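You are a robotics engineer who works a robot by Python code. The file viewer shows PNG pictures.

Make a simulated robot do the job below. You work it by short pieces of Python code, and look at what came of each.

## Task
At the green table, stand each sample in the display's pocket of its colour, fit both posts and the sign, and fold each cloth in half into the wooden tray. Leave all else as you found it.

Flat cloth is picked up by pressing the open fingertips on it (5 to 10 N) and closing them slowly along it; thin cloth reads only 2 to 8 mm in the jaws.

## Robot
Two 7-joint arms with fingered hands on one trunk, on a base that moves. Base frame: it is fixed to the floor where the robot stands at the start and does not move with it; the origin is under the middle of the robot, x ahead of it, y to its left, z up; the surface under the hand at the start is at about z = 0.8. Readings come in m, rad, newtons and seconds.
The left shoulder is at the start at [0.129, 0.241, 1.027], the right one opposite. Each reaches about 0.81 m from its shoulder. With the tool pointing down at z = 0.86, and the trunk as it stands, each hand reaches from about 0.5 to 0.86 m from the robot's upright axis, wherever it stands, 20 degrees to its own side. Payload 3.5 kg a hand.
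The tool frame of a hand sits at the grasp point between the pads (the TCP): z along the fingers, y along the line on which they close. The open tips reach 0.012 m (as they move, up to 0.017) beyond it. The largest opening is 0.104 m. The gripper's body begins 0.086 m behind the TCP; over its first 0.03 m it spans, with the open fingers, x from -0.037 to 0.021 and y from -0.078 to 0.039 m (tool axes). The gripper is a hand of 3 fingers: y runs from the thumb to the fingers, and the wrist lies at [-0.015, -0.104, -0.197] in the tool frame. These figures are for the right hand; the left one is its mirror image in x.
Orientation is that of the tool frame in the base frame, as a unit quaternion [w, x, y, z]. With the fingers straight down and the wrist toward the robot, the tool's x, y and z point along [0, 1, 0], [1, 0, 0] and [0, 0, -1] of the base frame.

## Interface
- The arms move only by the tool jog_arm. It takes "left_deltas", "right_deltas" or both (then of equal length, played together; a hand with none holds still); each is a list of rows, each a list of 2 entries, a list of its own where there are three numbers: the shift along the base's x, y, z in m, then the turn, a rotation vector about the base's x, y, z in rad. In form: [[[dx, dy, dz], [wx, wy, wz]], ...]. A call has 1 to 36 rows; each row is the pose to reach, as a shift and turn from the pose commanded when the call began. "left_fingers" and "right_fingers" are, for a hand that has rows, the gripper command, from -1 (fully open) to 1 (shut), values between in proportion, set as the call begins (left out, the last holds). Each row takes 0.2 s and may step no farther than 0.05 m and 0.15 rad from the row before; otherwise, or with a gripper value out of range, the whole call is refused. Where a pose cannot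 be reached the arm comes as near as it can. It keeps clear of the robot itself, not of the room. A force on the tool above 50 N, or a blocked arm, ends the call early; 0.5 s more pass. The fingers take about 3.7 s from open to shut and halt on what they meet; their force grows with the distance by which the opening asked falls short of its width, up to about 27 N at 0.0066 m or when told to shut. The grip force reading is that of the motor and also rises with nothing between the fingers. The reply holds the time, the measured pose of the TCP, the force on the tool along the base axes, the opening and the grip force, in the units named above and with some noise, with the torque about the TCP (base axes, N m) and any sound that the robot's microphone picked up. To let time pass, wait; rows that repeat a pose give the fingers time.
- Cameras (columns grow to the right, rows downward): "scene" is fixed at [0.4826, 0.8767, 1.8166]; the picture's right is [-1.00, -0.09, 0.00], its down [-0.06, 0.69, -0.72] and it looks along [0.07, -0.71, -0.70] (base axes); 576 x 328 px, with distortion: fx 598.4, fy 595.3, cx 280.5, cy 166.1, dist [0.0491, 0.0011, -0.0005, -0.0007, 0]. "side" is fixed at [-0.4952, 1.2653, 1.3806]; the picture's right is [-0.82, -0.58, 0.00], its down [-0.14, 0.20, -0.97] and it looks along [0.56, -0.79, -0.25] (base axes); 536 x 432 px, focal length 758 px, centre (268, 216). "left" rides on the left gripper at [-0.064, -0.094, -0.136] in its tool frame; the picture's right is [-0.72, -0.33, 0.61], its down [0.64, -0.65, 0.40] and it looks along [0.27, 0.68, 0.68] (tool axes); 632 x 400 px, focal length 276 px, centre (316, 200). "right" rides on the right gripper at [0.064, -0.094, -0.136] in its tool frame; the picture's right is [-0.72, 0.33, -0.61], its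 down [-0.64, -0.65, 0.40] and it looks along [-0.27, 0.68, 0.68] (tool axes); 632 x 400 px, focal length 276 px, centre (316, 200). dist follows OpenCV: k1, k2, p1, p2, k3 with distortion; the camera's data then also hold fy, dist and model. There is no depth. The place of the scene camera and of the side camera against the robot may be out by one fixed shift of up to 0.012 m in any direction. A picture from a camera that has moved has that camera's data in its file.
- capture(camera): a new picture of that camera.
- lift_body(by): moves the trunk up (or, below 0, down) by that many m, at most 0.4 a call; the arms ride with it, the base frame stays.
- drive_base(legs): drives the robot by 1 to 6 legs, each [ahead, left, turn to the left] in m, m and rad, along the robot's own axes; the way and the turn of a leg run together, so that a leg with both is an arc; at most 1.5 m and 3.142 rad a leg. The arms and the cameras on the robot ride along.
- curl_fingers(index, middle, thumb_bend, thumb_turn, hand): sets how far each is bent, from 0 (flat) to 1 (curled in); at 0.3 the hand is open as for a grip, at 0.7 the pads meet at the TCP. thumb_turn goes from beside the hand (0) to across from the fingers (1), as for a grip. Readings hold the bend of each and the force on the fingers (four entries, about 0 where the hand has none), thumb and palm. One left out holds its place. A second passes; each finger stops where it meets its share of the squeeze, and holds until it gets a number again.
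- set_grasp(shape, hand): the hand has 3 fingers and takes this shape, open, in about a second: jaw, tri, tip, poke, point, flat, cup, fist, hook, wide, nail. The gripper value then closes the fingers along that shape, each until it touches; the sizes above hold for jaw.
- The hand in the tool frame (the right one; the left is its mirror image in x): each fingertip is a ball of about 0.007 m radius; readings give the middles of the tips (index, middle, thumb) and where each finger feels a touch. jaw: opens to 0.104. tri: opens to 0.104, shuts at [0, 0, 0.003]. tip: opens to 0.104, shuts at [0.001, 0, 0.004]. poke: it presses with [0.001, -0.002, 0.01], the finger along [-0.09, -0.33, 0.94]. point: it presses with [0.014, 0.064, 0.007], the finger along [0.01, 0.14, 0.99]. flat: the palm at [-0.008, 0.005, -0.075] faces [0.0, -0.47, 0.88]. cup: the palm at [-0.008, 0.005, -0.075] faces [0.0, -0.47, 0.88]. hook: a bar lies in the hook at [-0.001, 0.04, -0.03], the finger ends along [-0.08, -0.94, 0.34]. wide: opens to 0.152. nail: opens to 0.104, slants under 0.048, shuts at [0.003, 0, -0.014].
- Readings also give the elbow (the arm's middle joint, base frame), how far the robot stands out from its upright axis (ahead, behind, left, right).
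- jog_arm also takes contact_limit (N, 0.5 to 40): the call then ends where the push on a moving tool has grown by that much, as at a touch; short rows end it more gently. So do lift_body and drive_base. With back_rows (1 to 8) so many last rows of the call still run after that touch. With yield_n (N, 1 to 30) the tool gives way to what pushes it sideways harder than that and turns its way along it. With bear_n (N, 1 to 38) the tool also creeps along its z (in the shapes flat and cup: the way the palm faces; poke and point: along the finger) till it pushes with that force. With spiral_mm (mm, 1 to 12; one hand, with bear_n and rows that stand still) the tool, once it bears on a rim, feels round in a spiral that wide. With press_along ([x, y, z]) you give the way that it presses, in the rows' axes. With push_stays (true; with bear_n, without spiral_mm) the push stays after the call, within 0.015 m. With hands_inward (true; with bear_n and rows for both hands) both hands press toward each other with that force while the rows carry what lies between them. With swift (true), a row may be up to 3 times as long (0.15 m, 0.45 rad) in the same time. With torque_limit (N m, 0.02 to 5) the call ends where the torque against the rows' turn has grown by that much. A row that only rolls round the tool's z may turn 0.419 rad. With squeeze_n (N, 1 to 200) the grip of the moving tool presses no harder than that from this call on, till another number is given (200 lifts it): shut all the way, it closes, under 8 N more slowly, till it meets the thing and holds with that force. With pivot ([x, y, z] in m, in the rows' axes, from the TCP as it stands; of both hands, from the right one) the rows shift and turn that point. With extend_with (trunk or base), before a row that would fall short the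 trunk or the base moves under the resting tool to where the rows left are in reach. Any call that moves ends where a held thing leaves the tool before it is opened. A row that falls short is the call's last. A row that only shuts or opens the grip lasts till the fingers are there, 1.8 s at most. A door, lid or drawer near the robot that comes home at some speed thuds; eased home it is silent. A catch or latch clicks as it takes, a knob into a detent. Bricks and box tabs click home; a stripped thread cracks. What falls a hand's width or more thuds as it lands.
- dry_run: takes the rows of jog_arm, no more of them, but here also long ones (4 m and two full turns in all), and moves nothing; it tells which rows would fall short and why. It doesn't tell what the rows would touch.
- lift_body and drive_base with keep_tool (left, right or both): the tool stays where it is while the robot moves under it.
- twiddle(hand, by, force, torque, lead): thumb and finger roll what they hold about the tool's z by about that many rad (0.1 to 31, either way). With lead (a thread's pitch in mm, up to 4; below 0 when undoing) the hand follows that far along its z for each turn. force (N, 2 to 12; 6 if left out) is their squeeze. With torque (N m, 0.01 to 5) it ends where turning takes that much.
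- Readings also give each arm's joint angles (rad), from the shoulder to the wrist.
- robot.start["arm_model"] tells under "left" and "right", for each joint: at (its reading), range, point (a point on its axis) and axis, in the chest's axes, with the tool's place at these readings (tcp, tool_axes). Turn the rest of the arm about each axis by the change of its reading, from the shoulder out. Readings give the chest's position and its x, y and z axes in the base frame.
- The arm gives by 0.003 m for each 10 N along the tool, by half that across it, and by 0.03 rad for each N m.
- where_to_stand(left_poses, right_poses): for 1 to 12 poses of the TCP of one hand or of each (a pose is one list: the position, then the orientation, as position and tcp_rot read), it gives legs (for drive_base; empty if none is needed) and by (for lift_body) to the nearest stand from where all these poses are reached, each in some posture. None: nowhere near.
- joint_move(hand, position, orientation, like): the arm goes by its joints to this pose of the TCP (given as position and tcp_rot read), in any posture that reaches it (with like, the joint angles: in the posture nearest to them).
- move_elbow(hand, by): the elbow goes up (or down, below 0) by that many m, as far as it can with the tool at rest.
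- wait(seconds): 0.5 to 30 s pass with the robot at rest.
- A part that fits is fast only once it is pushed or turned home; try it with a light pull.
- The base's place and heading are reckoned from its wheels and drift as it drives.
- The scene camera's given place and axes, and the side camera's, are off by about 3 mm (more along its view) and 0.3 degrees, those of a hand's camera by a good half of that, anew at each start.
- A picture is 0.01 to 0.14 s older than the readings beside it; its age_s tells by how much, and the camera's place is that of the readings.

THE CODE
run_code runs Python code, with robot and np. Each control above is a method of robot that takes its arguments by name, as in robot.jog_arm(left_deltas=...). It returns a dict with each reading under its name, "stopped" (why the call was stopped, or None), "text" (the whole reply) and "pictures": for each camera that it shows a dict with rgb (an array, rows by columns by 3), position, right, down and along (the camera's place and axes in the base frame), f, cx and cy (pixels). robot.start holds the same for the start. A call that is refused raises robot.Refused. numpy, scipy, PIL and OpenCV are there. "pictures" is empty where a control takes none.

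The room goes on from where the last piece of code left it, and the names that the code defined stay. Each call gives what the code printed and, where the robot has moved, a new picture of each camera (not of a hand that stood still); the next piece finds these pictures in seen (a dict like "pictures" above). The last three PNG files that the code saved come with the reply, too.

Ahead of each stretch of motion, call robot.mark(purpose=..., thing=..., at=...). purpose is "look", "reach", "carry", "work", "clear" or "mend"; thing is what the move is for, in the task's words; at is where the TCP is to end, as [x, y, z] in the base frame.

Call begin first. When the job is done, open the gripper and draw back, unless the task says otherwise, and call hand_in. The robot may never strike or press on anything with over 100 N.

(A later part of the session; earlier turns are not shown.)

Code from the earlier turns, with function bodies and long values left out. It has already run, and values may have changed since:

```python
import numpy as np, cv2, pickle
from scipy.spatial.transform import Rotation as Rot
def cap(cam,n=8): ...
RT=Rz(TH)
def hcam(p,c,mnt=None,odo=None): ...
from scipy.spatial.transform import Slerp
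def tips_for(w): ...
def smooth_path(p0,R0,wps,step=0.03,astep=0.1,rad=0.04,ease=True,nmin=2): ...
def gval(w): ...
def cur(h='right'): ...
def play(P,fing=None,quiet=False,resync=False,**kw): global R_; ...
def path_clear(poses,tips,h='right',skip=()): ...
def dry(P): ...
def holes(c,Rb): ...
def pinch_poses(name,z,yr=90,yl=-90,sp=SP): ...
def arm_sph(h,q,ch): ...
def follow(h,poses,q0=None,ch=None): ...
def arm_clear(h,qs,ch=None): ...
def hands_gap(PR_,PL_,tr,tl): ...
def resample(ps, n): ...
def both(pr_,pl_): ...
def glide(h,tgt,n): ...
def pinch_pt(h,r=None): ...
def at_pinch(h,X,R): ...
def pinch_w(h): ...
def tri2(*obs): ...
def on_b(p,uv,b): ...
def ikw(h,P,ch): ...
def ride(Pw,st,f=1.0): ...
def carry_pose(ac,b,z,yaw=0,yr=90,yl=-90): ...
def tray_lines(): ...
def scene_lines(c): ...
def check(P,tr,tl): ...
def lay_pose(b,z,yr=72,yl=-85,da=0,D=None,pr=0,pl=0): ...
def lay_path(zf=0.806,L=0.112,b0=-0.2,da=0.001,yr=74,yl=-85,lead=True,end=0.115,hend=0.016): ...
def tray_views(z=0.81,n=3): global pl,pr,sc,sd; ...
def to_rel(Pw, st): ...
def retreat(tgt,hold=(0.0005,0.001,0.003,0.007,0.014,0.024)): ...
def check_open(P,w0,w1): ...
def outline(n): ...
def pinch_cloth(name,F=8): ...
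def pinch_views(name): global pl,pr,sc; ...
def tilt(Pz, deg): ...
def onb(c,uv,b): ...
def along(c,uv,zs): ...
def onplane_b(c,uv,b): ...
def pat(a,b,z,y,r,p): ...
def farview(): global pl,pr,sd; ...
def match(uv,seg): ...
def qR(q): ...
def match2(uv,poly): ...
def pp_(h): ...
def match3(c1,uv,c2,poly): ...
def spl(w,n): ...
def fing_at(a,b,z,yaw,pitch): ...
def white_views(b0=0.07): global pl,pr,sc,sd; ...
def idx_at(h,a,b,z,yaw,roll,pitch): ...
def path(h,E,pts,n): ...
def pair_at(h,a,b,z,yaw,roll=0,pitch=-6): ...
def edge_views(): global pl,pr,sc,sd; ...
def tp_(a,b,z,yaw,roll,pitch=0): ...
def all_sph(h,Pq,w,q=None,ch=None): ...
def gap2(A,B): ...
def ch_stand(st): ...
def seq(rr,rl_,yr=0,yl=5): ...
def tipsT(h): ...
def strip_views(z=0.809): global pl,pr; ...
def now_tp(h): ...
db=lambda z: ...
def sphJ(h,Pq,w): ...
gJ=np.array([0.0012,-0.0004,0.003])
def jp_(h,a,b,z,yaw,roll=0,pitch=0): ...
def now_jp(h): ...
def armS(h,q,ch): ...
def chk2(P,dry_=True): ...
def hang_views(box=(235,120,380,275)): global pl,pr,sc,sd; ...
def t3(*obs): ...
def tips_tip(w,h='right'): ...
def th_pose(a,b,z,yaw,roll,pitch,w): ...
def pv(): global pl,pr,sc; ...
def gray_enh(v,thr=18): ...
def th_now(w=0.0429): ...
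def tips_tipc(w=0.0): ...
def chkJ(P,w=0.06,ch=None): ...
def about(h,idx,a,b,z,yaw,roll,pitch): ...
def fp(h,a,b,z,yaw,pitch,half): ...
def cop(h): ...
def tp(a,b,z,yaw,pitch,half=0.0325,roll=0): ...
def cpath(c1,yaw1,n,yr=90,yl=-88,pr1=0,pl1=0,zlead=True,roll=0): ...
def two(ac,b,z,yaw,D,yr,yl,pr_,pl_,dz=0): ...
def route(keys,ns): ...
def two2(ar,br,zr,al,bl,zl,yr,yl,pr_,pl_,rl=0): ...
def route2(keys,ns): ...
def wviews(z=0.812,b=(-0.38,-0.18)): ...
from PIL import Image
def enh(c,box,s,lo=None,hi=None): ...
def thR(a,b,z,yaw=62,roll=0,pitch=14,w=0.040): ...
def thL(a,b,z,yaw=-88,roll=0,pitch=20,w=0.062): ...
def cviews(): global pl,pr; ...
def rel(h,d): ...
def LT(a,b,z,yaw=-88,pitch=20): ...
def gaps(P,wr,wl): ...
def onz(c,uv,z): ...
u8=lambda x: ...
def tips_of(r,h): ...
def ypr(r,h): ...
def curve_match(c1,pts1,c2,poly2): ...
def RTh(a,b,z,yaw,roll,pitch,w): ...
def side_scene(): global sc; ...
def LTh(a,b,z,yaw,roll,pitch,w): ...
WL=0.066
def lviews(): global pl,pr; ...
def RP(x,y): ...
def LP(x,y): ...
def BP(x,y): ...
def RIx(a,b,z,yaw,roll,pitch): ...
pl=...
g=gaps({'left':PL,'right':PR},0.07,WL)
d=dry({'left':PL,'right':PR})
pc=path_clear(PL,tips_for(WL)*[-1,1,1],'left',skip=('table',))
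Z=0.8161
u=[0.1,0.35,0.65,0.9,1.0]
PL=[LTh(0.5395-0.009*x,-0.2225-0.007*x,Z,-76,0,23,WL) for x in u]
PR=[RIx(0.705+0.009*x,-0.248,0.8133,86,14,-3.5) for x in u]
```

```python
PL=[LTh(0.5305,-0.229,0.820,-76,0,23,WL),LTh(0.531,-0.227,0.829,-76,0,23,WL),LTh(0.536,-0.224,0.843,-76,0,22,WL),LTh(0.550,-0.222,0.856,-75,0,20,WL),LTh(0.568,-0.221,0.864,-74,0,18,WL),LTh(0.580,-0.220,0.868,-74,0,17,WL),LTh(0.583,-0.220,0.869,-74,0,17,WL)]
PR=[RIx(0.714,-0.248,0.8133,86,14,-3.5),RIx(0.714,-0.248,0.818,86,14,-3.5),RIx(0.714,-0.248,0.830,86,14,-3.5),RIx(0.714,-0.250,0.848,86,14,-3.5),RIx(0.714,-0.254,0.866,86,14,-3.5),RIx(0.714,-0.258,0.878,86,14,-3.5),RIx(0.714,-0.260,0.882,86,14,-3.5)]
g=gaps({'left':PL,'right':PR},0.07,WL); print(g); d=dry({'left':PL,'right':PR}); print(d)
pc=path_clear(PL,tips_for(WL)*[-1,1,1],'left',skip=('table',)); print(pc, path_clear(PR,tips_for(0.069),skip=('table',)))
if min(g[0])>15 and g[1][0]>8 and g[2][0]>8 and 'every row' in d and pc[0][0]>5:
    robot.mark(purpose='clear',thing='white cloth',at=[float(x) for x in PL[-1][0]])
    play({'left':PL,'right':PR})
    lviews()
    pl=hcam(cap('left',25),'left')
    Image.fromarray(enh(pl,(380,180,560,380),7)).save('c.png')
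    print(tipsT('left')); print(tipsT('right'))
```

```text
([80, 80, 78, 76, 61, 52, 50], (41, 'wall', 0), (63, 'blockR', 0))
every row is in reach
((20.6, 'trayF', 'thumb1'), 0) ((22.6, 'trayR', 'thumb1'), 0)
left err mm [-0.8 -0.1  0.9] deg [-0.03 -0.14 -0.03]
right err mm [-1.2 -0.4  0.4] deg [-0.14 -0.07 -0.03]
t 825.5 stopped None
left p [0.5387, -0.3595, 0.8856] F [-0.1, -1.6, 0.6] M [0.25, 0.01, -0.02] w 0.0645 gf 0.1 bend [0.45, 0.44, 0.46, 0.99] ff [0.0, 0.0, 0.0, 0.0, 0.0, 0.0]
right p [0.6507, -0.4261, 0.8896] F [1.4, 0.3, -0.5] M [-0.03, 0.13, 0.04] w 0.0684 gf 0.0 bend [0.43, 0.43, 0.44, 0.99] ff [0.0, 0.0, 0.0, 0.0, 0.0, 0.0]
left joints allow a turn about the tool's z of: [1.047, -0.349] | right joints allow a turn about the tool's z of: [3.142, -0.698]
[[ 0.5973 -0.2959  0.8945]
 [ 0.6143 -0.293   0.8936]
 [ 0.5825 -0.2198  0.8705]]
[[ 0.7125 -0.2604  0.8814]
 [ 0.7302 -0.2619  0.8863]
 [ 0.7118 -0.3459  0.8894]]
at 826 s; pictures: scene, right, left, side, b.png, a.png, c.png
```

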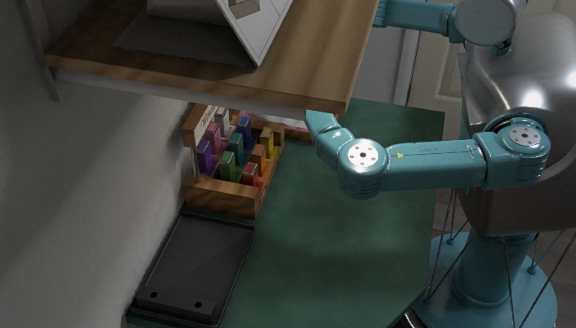

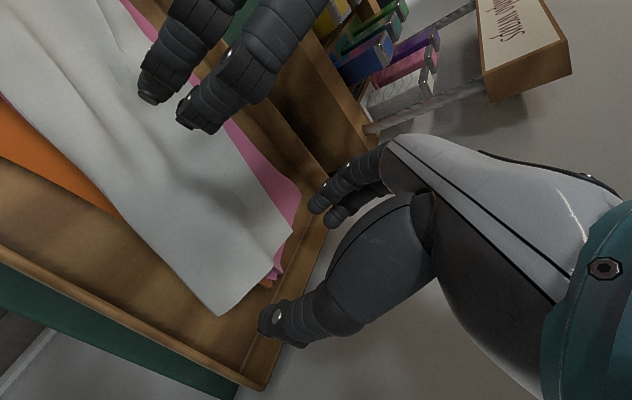

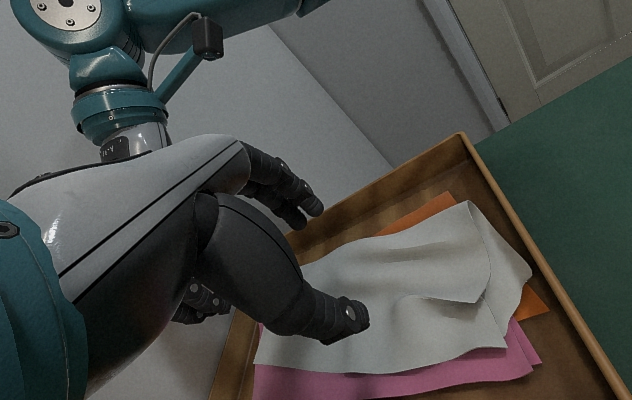

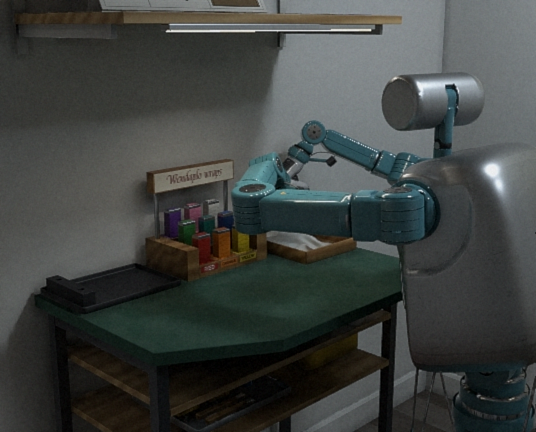

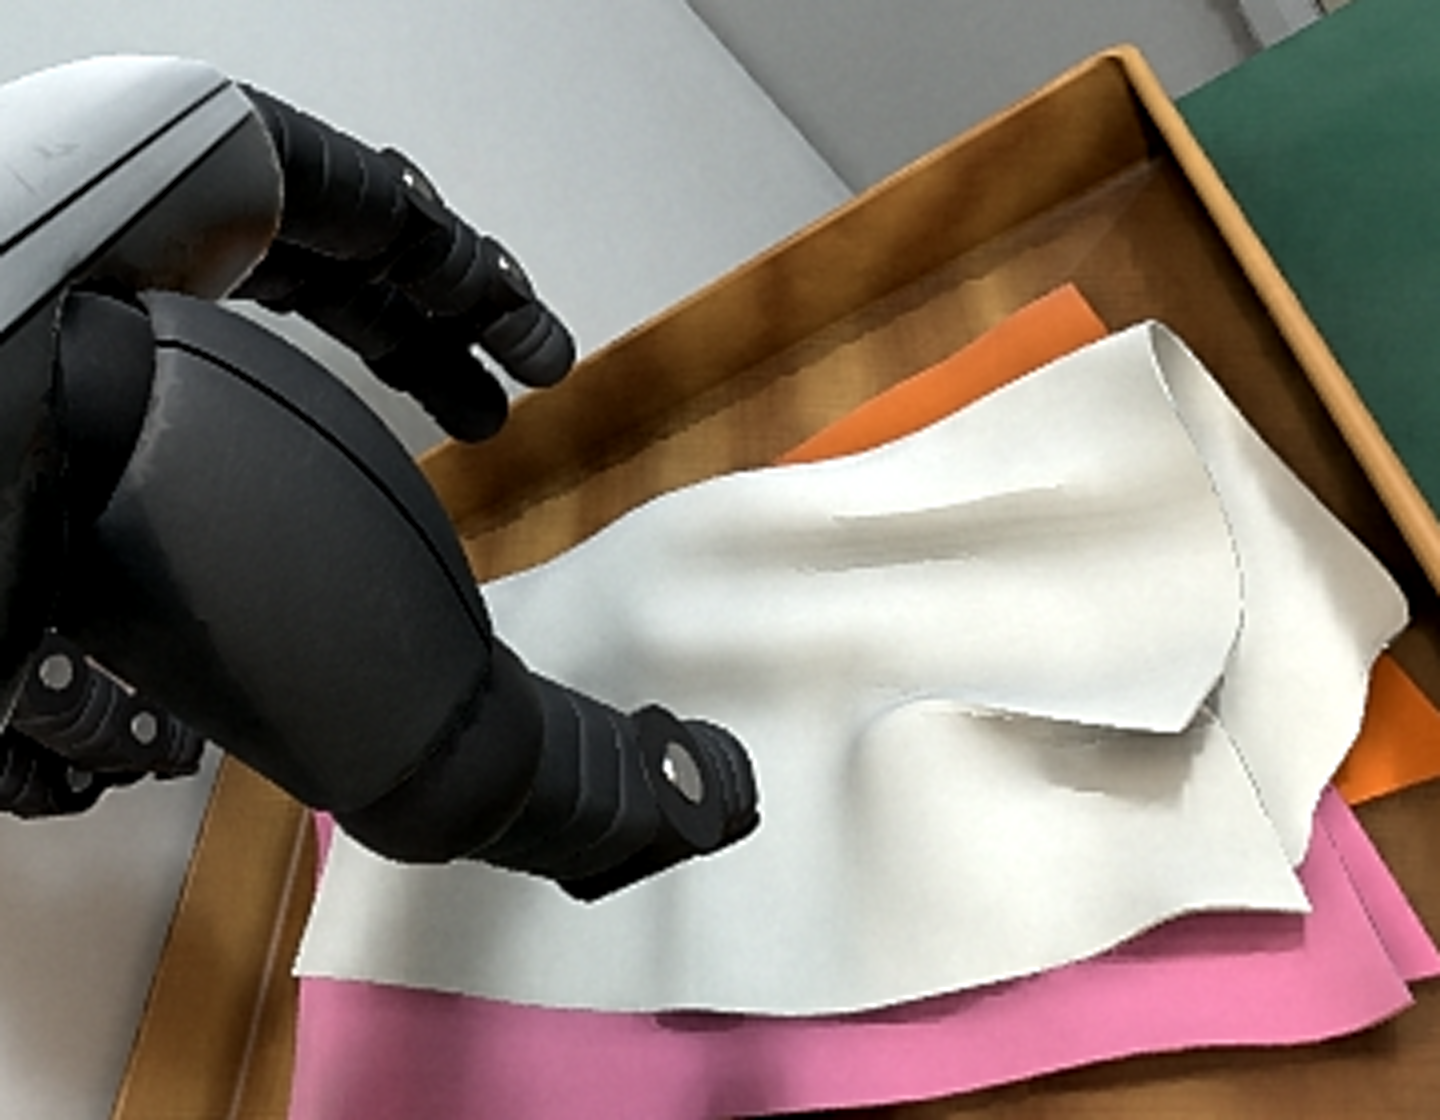

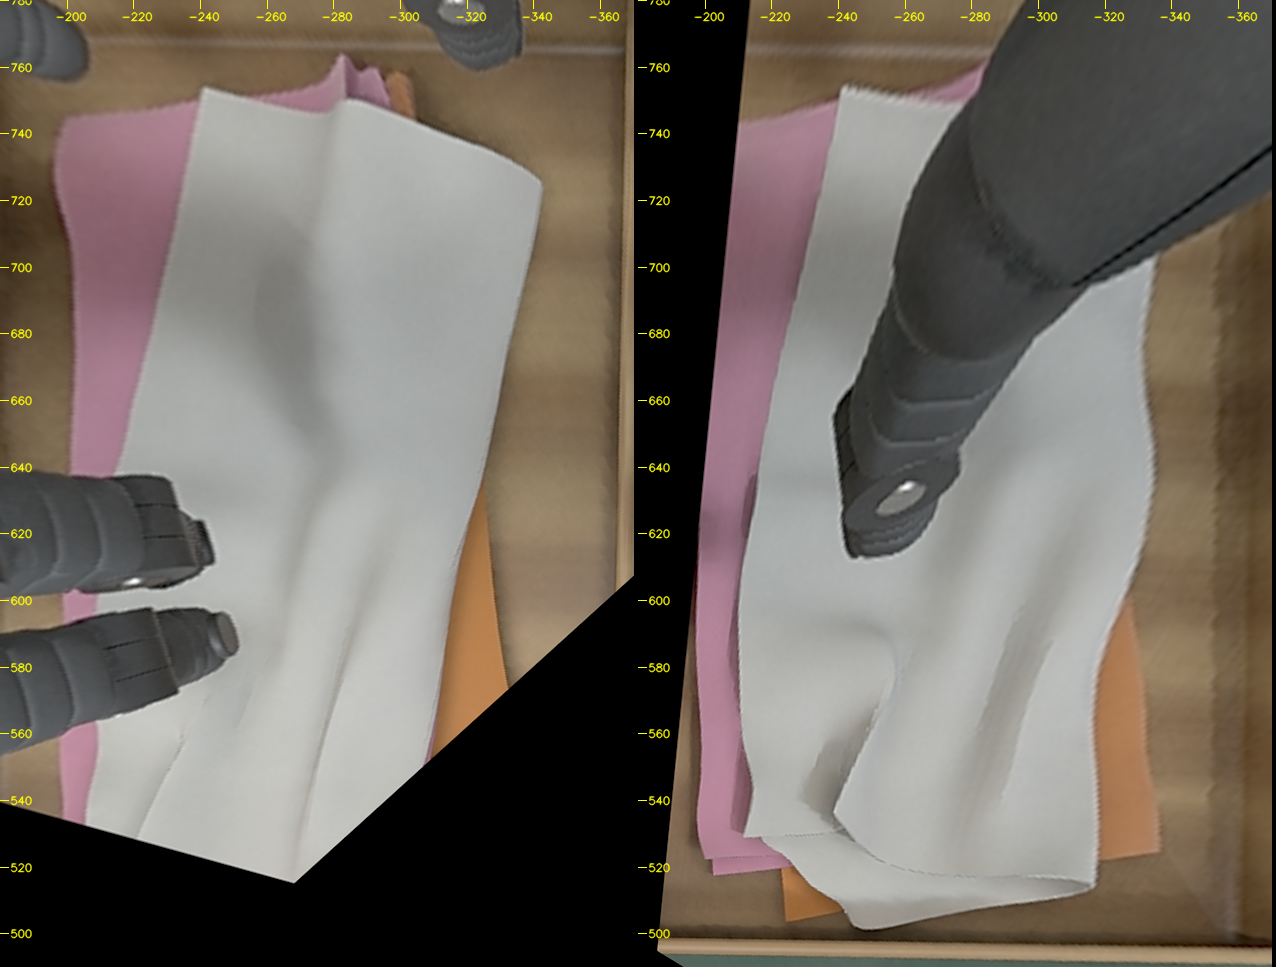

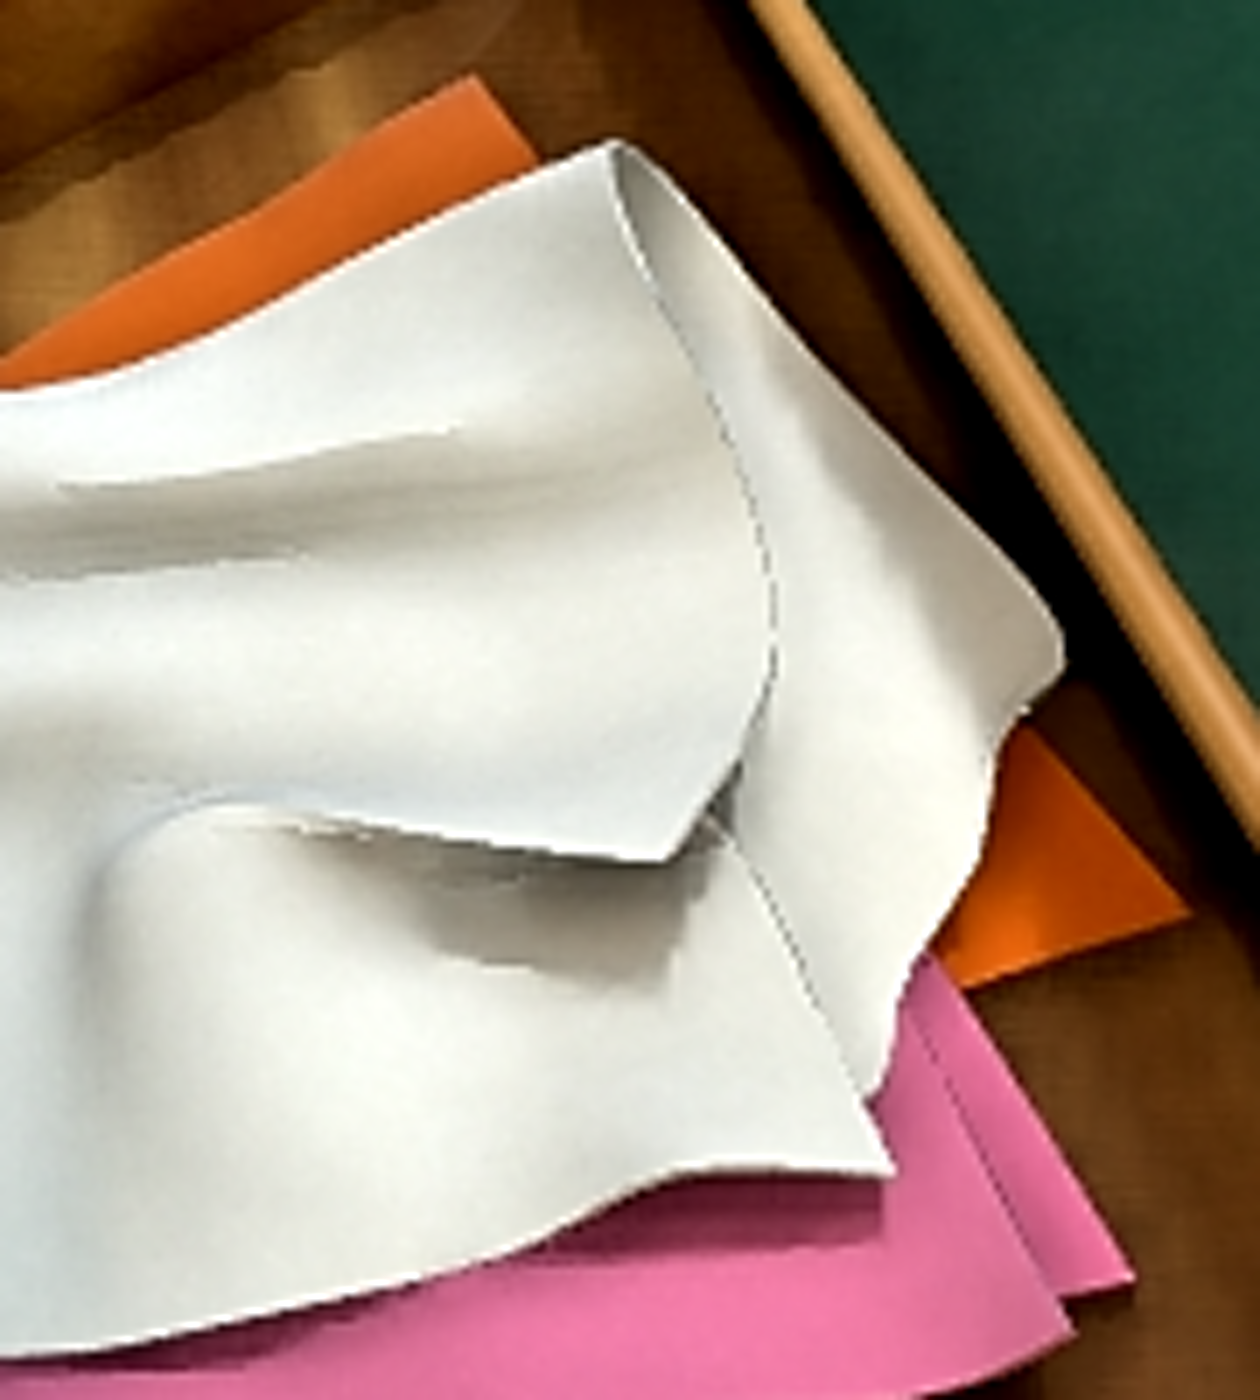

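```python
def Ltips(P,w): 
    return (np.array([P[0]+P[1]@g for g in np.array(tips_for(w))*[-1,1,1]])@RT).round(4)
for roll in (0,6,-6):
    for (yaw,w) in ((-68,0.028),(-74,0.046),(-80,0.064)):
        A=LTh(0.513,-0.247,0.815,yaw,roll,1.5,w); H=LTh(0.516,-0.245,0.85,yaw,roll,1.5,w)
        q=follow('left',glide('left',H,6)+[A])
        print(roll,yaw,w,Ltips(A,w).tolist(),path_clear([A],tips_for(w)*[-1,1,1],'left',skip=('table',))[0],'ik',round(max(e for _,e in q),4),q[-1][0].round(2),arm_clear('left',q))
print(robot.start['arm_model']['left']['range'])
# tray wall as seen now
for uv in [(1128,50),(1440,590),(1250,290)]:
    print(onz(pl,BP(*uv),0.835))
```

```text
0 -68 0.028 [[0.5234, -0.2886, 0.8161], [0.5391, -0.2823, 0.8151], [0.513, -0.247, 0.815]] (0.9, 'trayF', 'thumb1') ik 0.0 [ 1.93  0.23 -1.68  1.67  1.53 -0.8   0.14] (86, 'trayF', 6)
0 -74 0.046 [[0.5239, -0.3068, 0.8166], [0.5403, -0.3021, 0.8156], [0.513, -0.247, 0.815]] (3.1, 'trayF', 'thumb1') ik 0.0 [ 1.9   0.19 -1.65  1.6   1.62 -0.83 -0.05] (87, 'trayF', 6)
0 -80 0.064 [[0.5207, -0.3253, 0.8171], [0.5375, -0.3224, 0.8161], [0.513, -0.247, 0.815]] (4.7, 'trayF', 'thumb1') ik 0.0 [ 1.87  0.16 -1.61  1.53  1.7  -0.87 -0.23] (88, 'trayF', 6)
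6 -68 0.028 [[0.5235, -0.2886, 0.8167], [0.5391, -0.2823, 0.814], [0.513, -0.247, 0.815]] (2.9, 'trayF', 'thumb1') ik 0.0 [ 1.89  0.23 -1.64  1.59  1.67 -0.83  0.02] (82, 'blockR', 6)
6 -74 0.046 [[0.5241, -0.3067, 0.8172], [0.5403, -0.3021, 0.8144], [0.513, -0.247, 0.815]] (5.2, 'trayF', 'thumb1') ik 0.0 [ 1.86  0.18 -1.6   1.51  1.75 -0.88 -0.15] (81, 'blockR', 6)
6 -80 0.064 [[0.521, -0.3253, 0.8177], [0.5375, -0.3224, 0.8149], [0.513, -0.247, 0.815]] (6.8, 'trayF', 'thumb1') ik 0.0 [ 1.83  0.13 -1.57  1.43  1.82 -0.94 -0.31] (82, 'blockR', 6)
-6 -68 0.028 [[0.5233, -0.2887, 0.8155], [0.5391, -0.2823, 0.8163], [0.513, -0.247, 0.815]] (-1.1, 'trayF', 'thumb1') ik 0.0 [ 1.97  0.22 -1.72  1.74  1.37 -0.79  0.26] (87, 'trayF', 6)
-6 -74 0.046 [[0.5238, -0.3068, 0.8159], [0.5401, -0.3022, 0.8167], [0.513, -0.247, 0.815]] (0.9, 'trayF', 'thumb1') ik 0.0 [ 1.94  0.2  -1.69  1.68  1.48 -0.79  0.06] (87, 'trayF', 6)
-6 -80 0.064 [[0.5205, -0.3254, 0.8164], [0.5373, -0.3224, 0.8172], [0.513, -0.247, 0.815]] (2.5, 'trayF', 'thumb1') ik 0.0 [ 1.91  0.17 -1.65  1.62  1.57 -0.81 -0.12] (87, 'trayF', 6)
[[-1.15192, 2.96706], [-0.40143, 2.56563], [-2.56563, 2.56563], [0.03491, 2.51327], [-2.86234, 2.86234], [-2.00713, 2.00713], [-3.00197, 3.00197]]
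[ 0.4924 -0.3651  0.835 ]
[ 0.497  -0.2343  0.835 ]
[ 0.497 -0.291  0.835]
at 826 s; pictures: none, as the robot has not moved
```

```python
W0=0.028
H=LTh(0.5155,-0.2465,0.836,-75,4,1.5,W0)
s0=cur('left')
M1=LTh(0.545,-0.238,0.866,-75,3,7,0.04)
PL=smooth_path('left',[M1,H],9) if False else None
p0,R0=s0; Sl=Slerp([0,1],Rot.from_matrix([R0,H[1]]))
PL=[]
for x in np.linspace(0,1,10)[1:]:
    s=x*x*(3-2*x); p=p0+(H[0]-p0)*s; p[2]=p0[2]+(H[0][2]-p0[2])*(s**2.2); PL.append((p,Sl(s).as_matrix()))
ws=np.maximum(W0,0.066-0.0056*np.arange(9))
print([Ltips(P,w)[[1,2]].tolist() for P,w in list(zip(PL,ws))[::2]])
g=gaps({'left':PL,'right':[cur('right')]*9},0.07,0.05); print(g); d=dry({'left':PL}); print(d)
pc=[path_clear([P],tips_for(w)*[-1,1,1],'left',skip=('table',))[0] for P,w in zip(PL,ws)]; print(pc)
print(path_clear([LTh(0.5145,-0.247,0.814,-75,4,1.5,W0)],tips_for(W0)*[-1,1,1],'left',skip=('table',)))
if min(g[0])>15 and 'every row' in d and min(c[0] for c in pc)>4:
    robot.mark(purpose='reach',thing='white cloth',at=[float(x) for x in H[0]])
    play({'left':PL},{'left':gval(W0)})
    lviews()
    Image.fromarray(enh(pl,(240,190,440,370),7)).save('c.png')
    print(tipsT('left'))
```

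```text
[[[0.6124, -0.2917, 0.8912], [0.5805, -0.2202, 0.8693]], [[0.5947, -0.2893, 0.8851], [0.5656, -0.2271, 0.8707]], [[0.5696, -0.2878, 0.8698], [0.5436, -0.2351, 0.8632]], [[0.5469, -0.2855, 0.8476], [0.524, -0.2432, 0.8465]], [[0.5371, -0.2847, 0.8353], [0.5155, -0.2465, 0.836]]]
([53, 58, 66, 76, 87, 98, 108, 116, 120], (41, 'wall', 0), (90, 'blockR', 0))
every row is in reach
[(49.0, 'trayL', 'thumb2'), (52.3, 'trayL', 'thumb2'), (55.3, 'trayL', 'thumb2'), (57.4, 'trayL', 'thumb2'), (46.6, 'trayF', 'thumb2'), (33.4, 'trayF', 'thumb2'), (21.4, 'trayF', 'thumb2'), (13.4, 'trayF', 'thumb2'), (10.2, 'trayF', 'thumb2')]
((5.0, 'trayF', 'thumb1'), 0)
left err mm [-0.4  0.1  0.7] deg [-0.04 -0.03  0.03]
t 827.8 stopped None
left p [0.4663, -0.3578, 0.8413] F [0.3, -0.4, 1.0] M [0.13, 0.06, -0.05] w 0.0276 gf 0.1 bend [0.6, 0.6, 0.61, 1.0] ff [0.0, 0.0, 0.0, 0.0, 0.1, 0.1]
left joints allow a turn about the tool's z of: [1.222, -2.443]
[[ 0.5194 -0.2874  0.8379]
 [ 0.5366 -0.2848  0.8368]
 [ 0.5152 -0.2465  0.8374]]
at 828 s; pictures: scene, left, side, b.png, a.png, c.png
```

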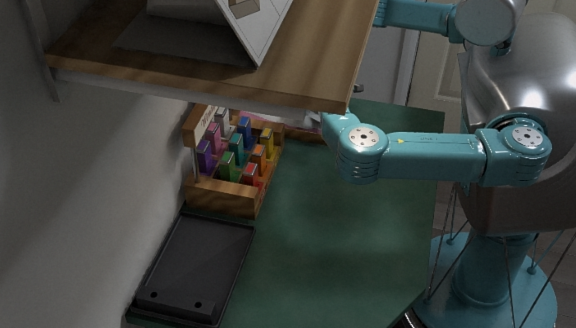

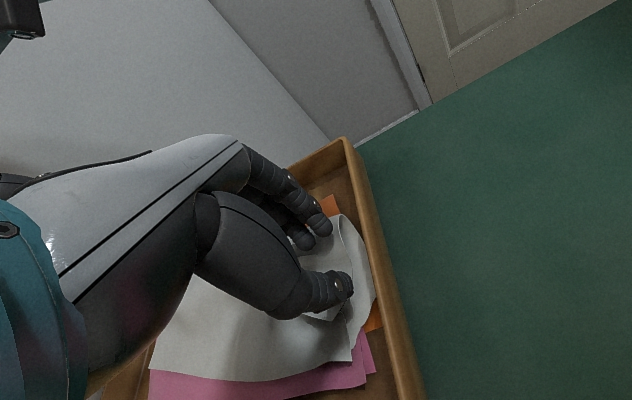

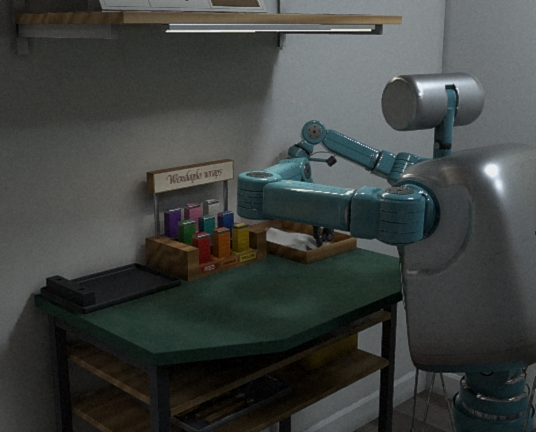

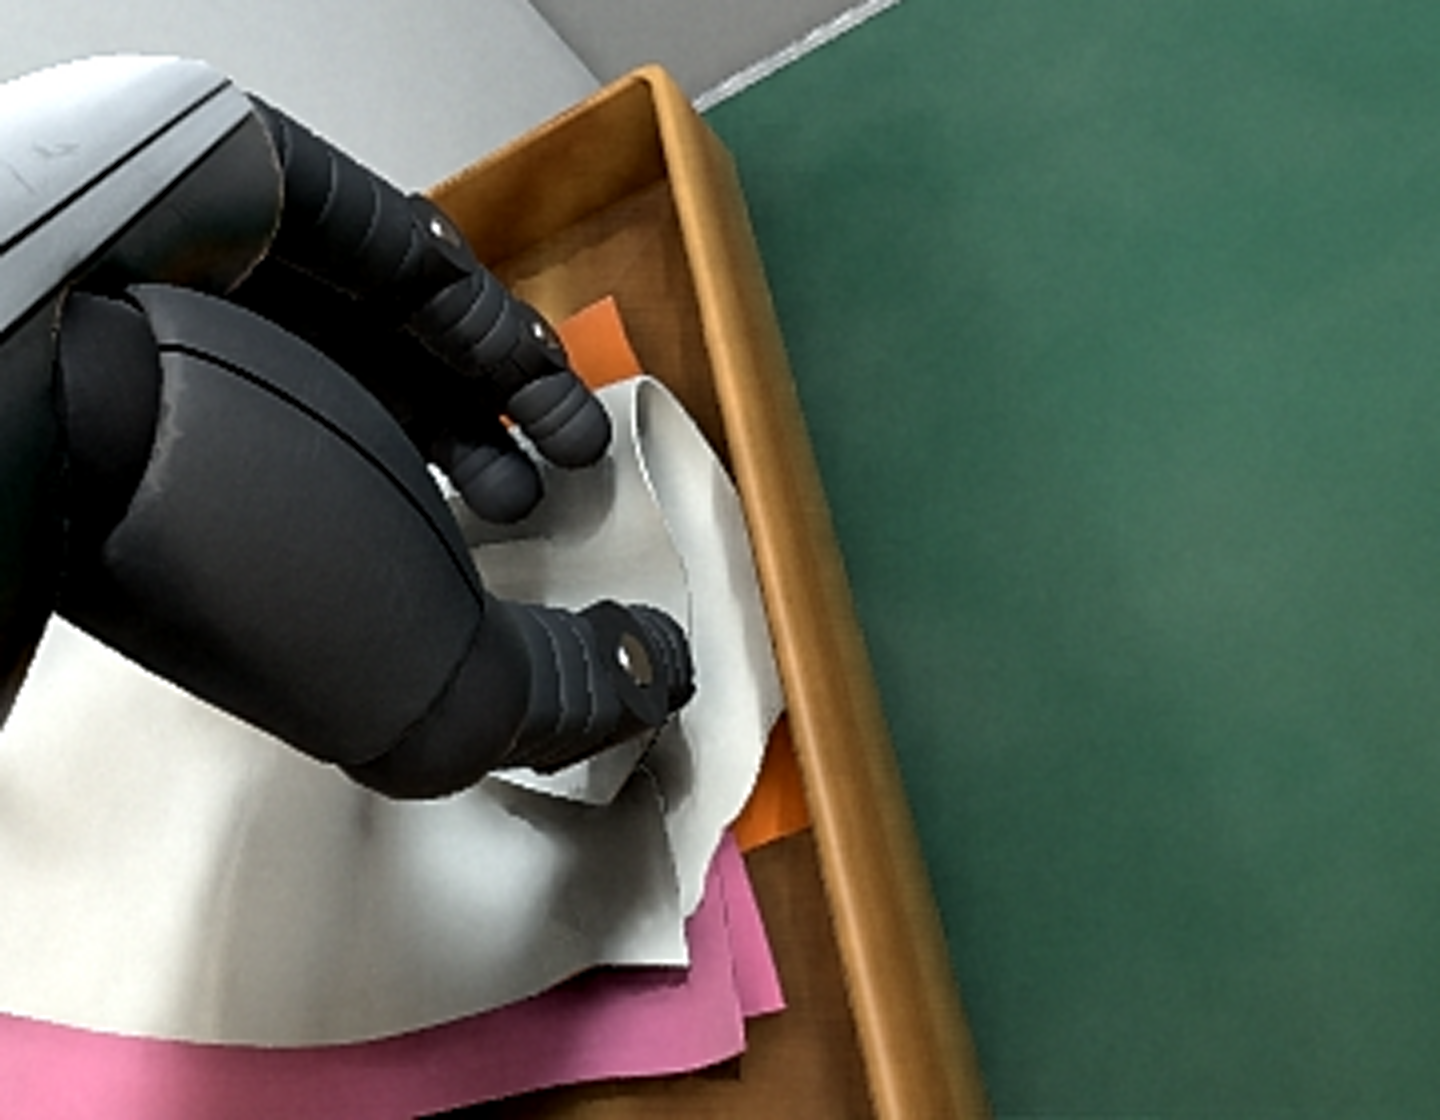

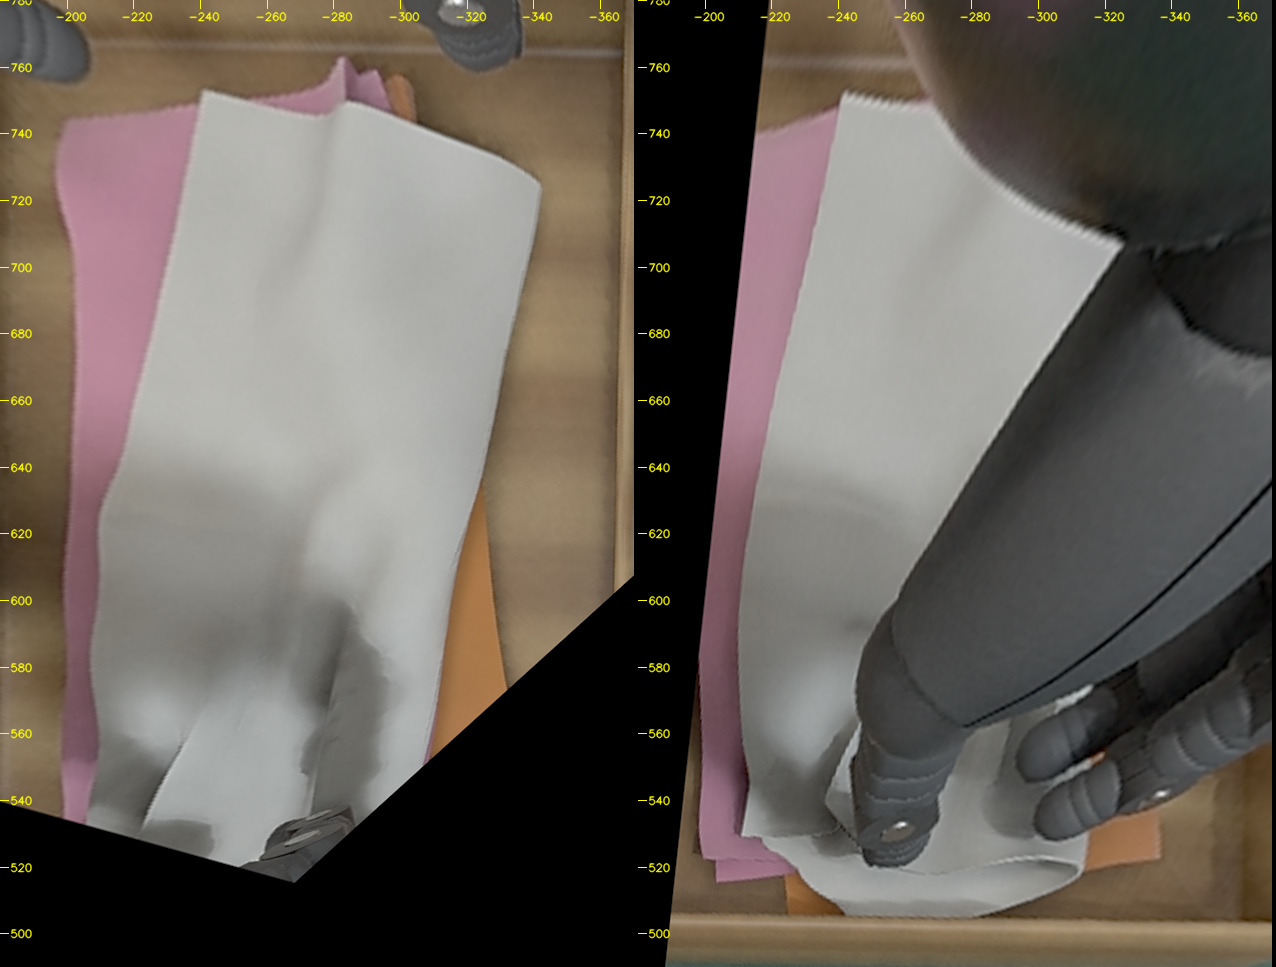

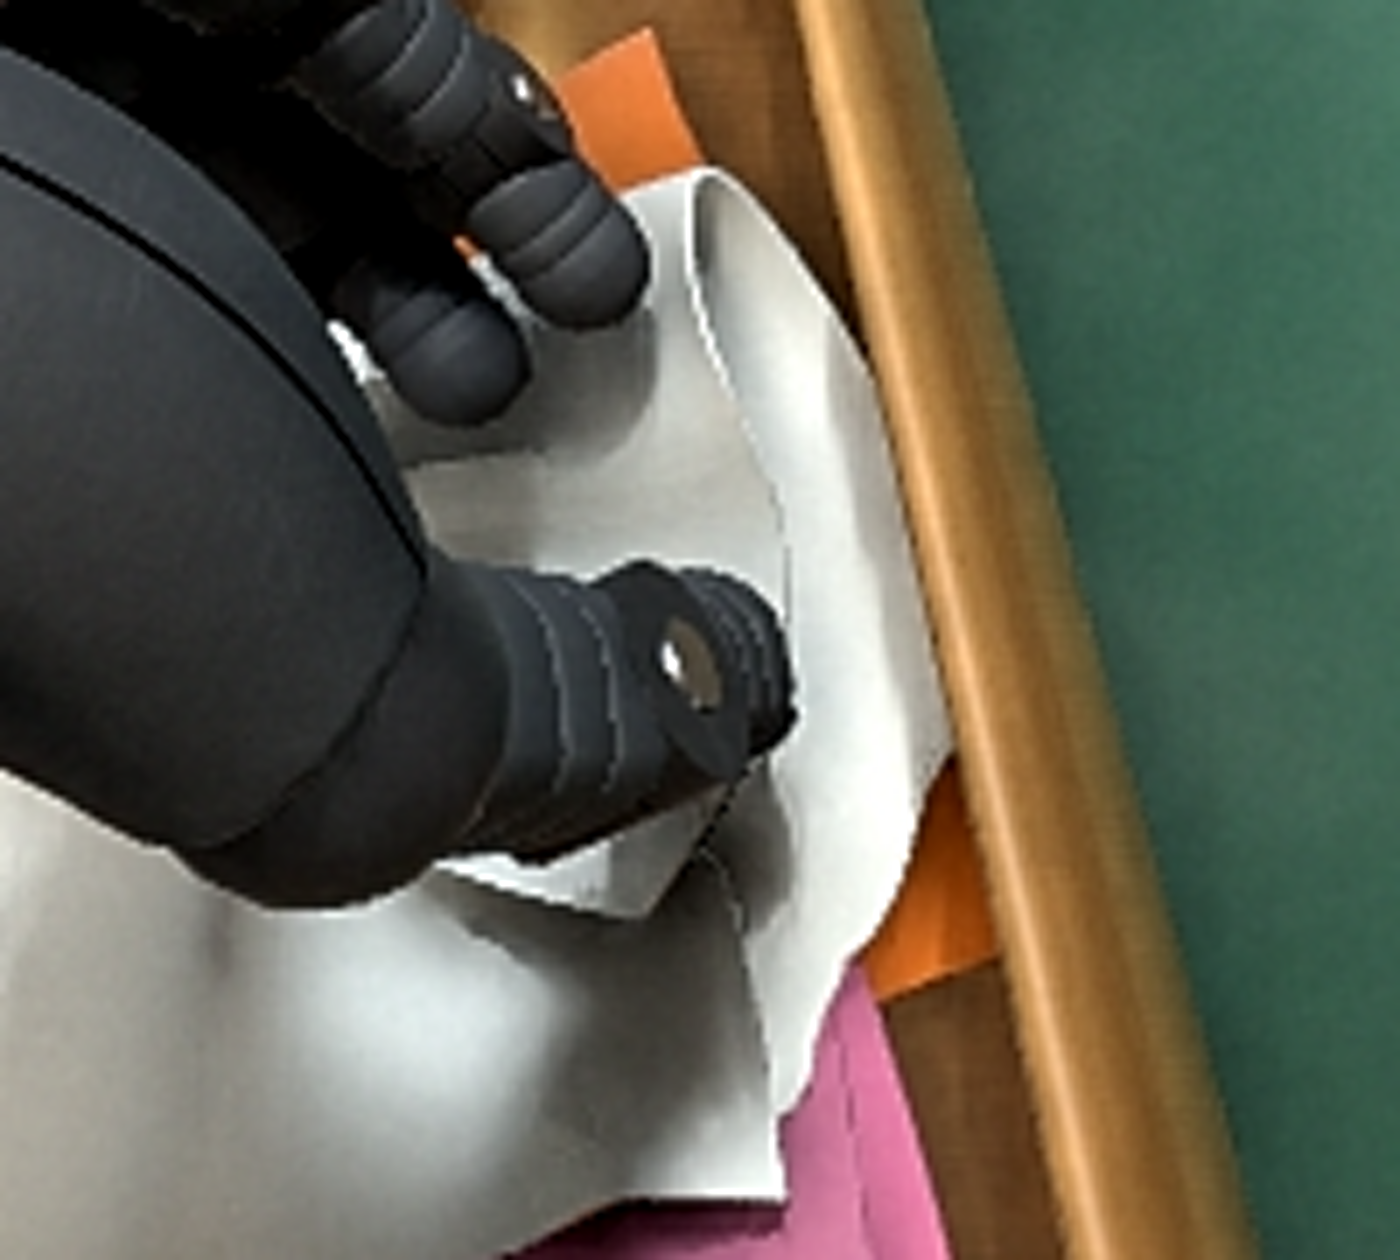

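```python
PL=[LTh(0.5146,-0.2455,z,-75,4,1.5,W0) for z in (0.831,0.826,0.822,0.819,0.817,0.8155,0.8145,0.8135,0.8125)]
robot.mark(purpose='reach',thing='white cloth',at=[float(x) for x in PL[-1][0]])
play({'left':PL},contact_limit=4)
lviews()
Image.fromarray(enh(pl,(240,190,440,370),7)).save('c.png')
print(tipsT('left'))
```

```text
left err mm [-0.1 -0.3  2.9] deg [-0.16 -0.04  0.04]
t 830.5 stopped stopped in row 9 (left hand): the force on the tool changed by as much as was asked; the commanded pose now lies on the row's line, as far along as the tool got
left p [0.4658, -0.357, 0.82] F [0.1, -0.4, 2.5] M [0.11, -0.02, -0.02] w 0.0288 gf 0.1 bend [0.6, 0.59, 0.59, 1.0] ff [0.0, 0.0, 0.0, 0.1, 0.0, 0.0]
left joints allow a turn about the tool's z of: [1.222, -2.443] | stopped in row 9 (left hand): the force on the tool changed by as much as was asked; the commanded pose now lies on the row's line, as far along as the tool got
[[ 0.5188 -0.2867  0.8166]
 [ 0.536  -0.2842  0.8156]
 [ 0.5145 -0.2458  0.8161]]
at 831 s; pictures: scene, left, side, b.png, a.png, c.png
```

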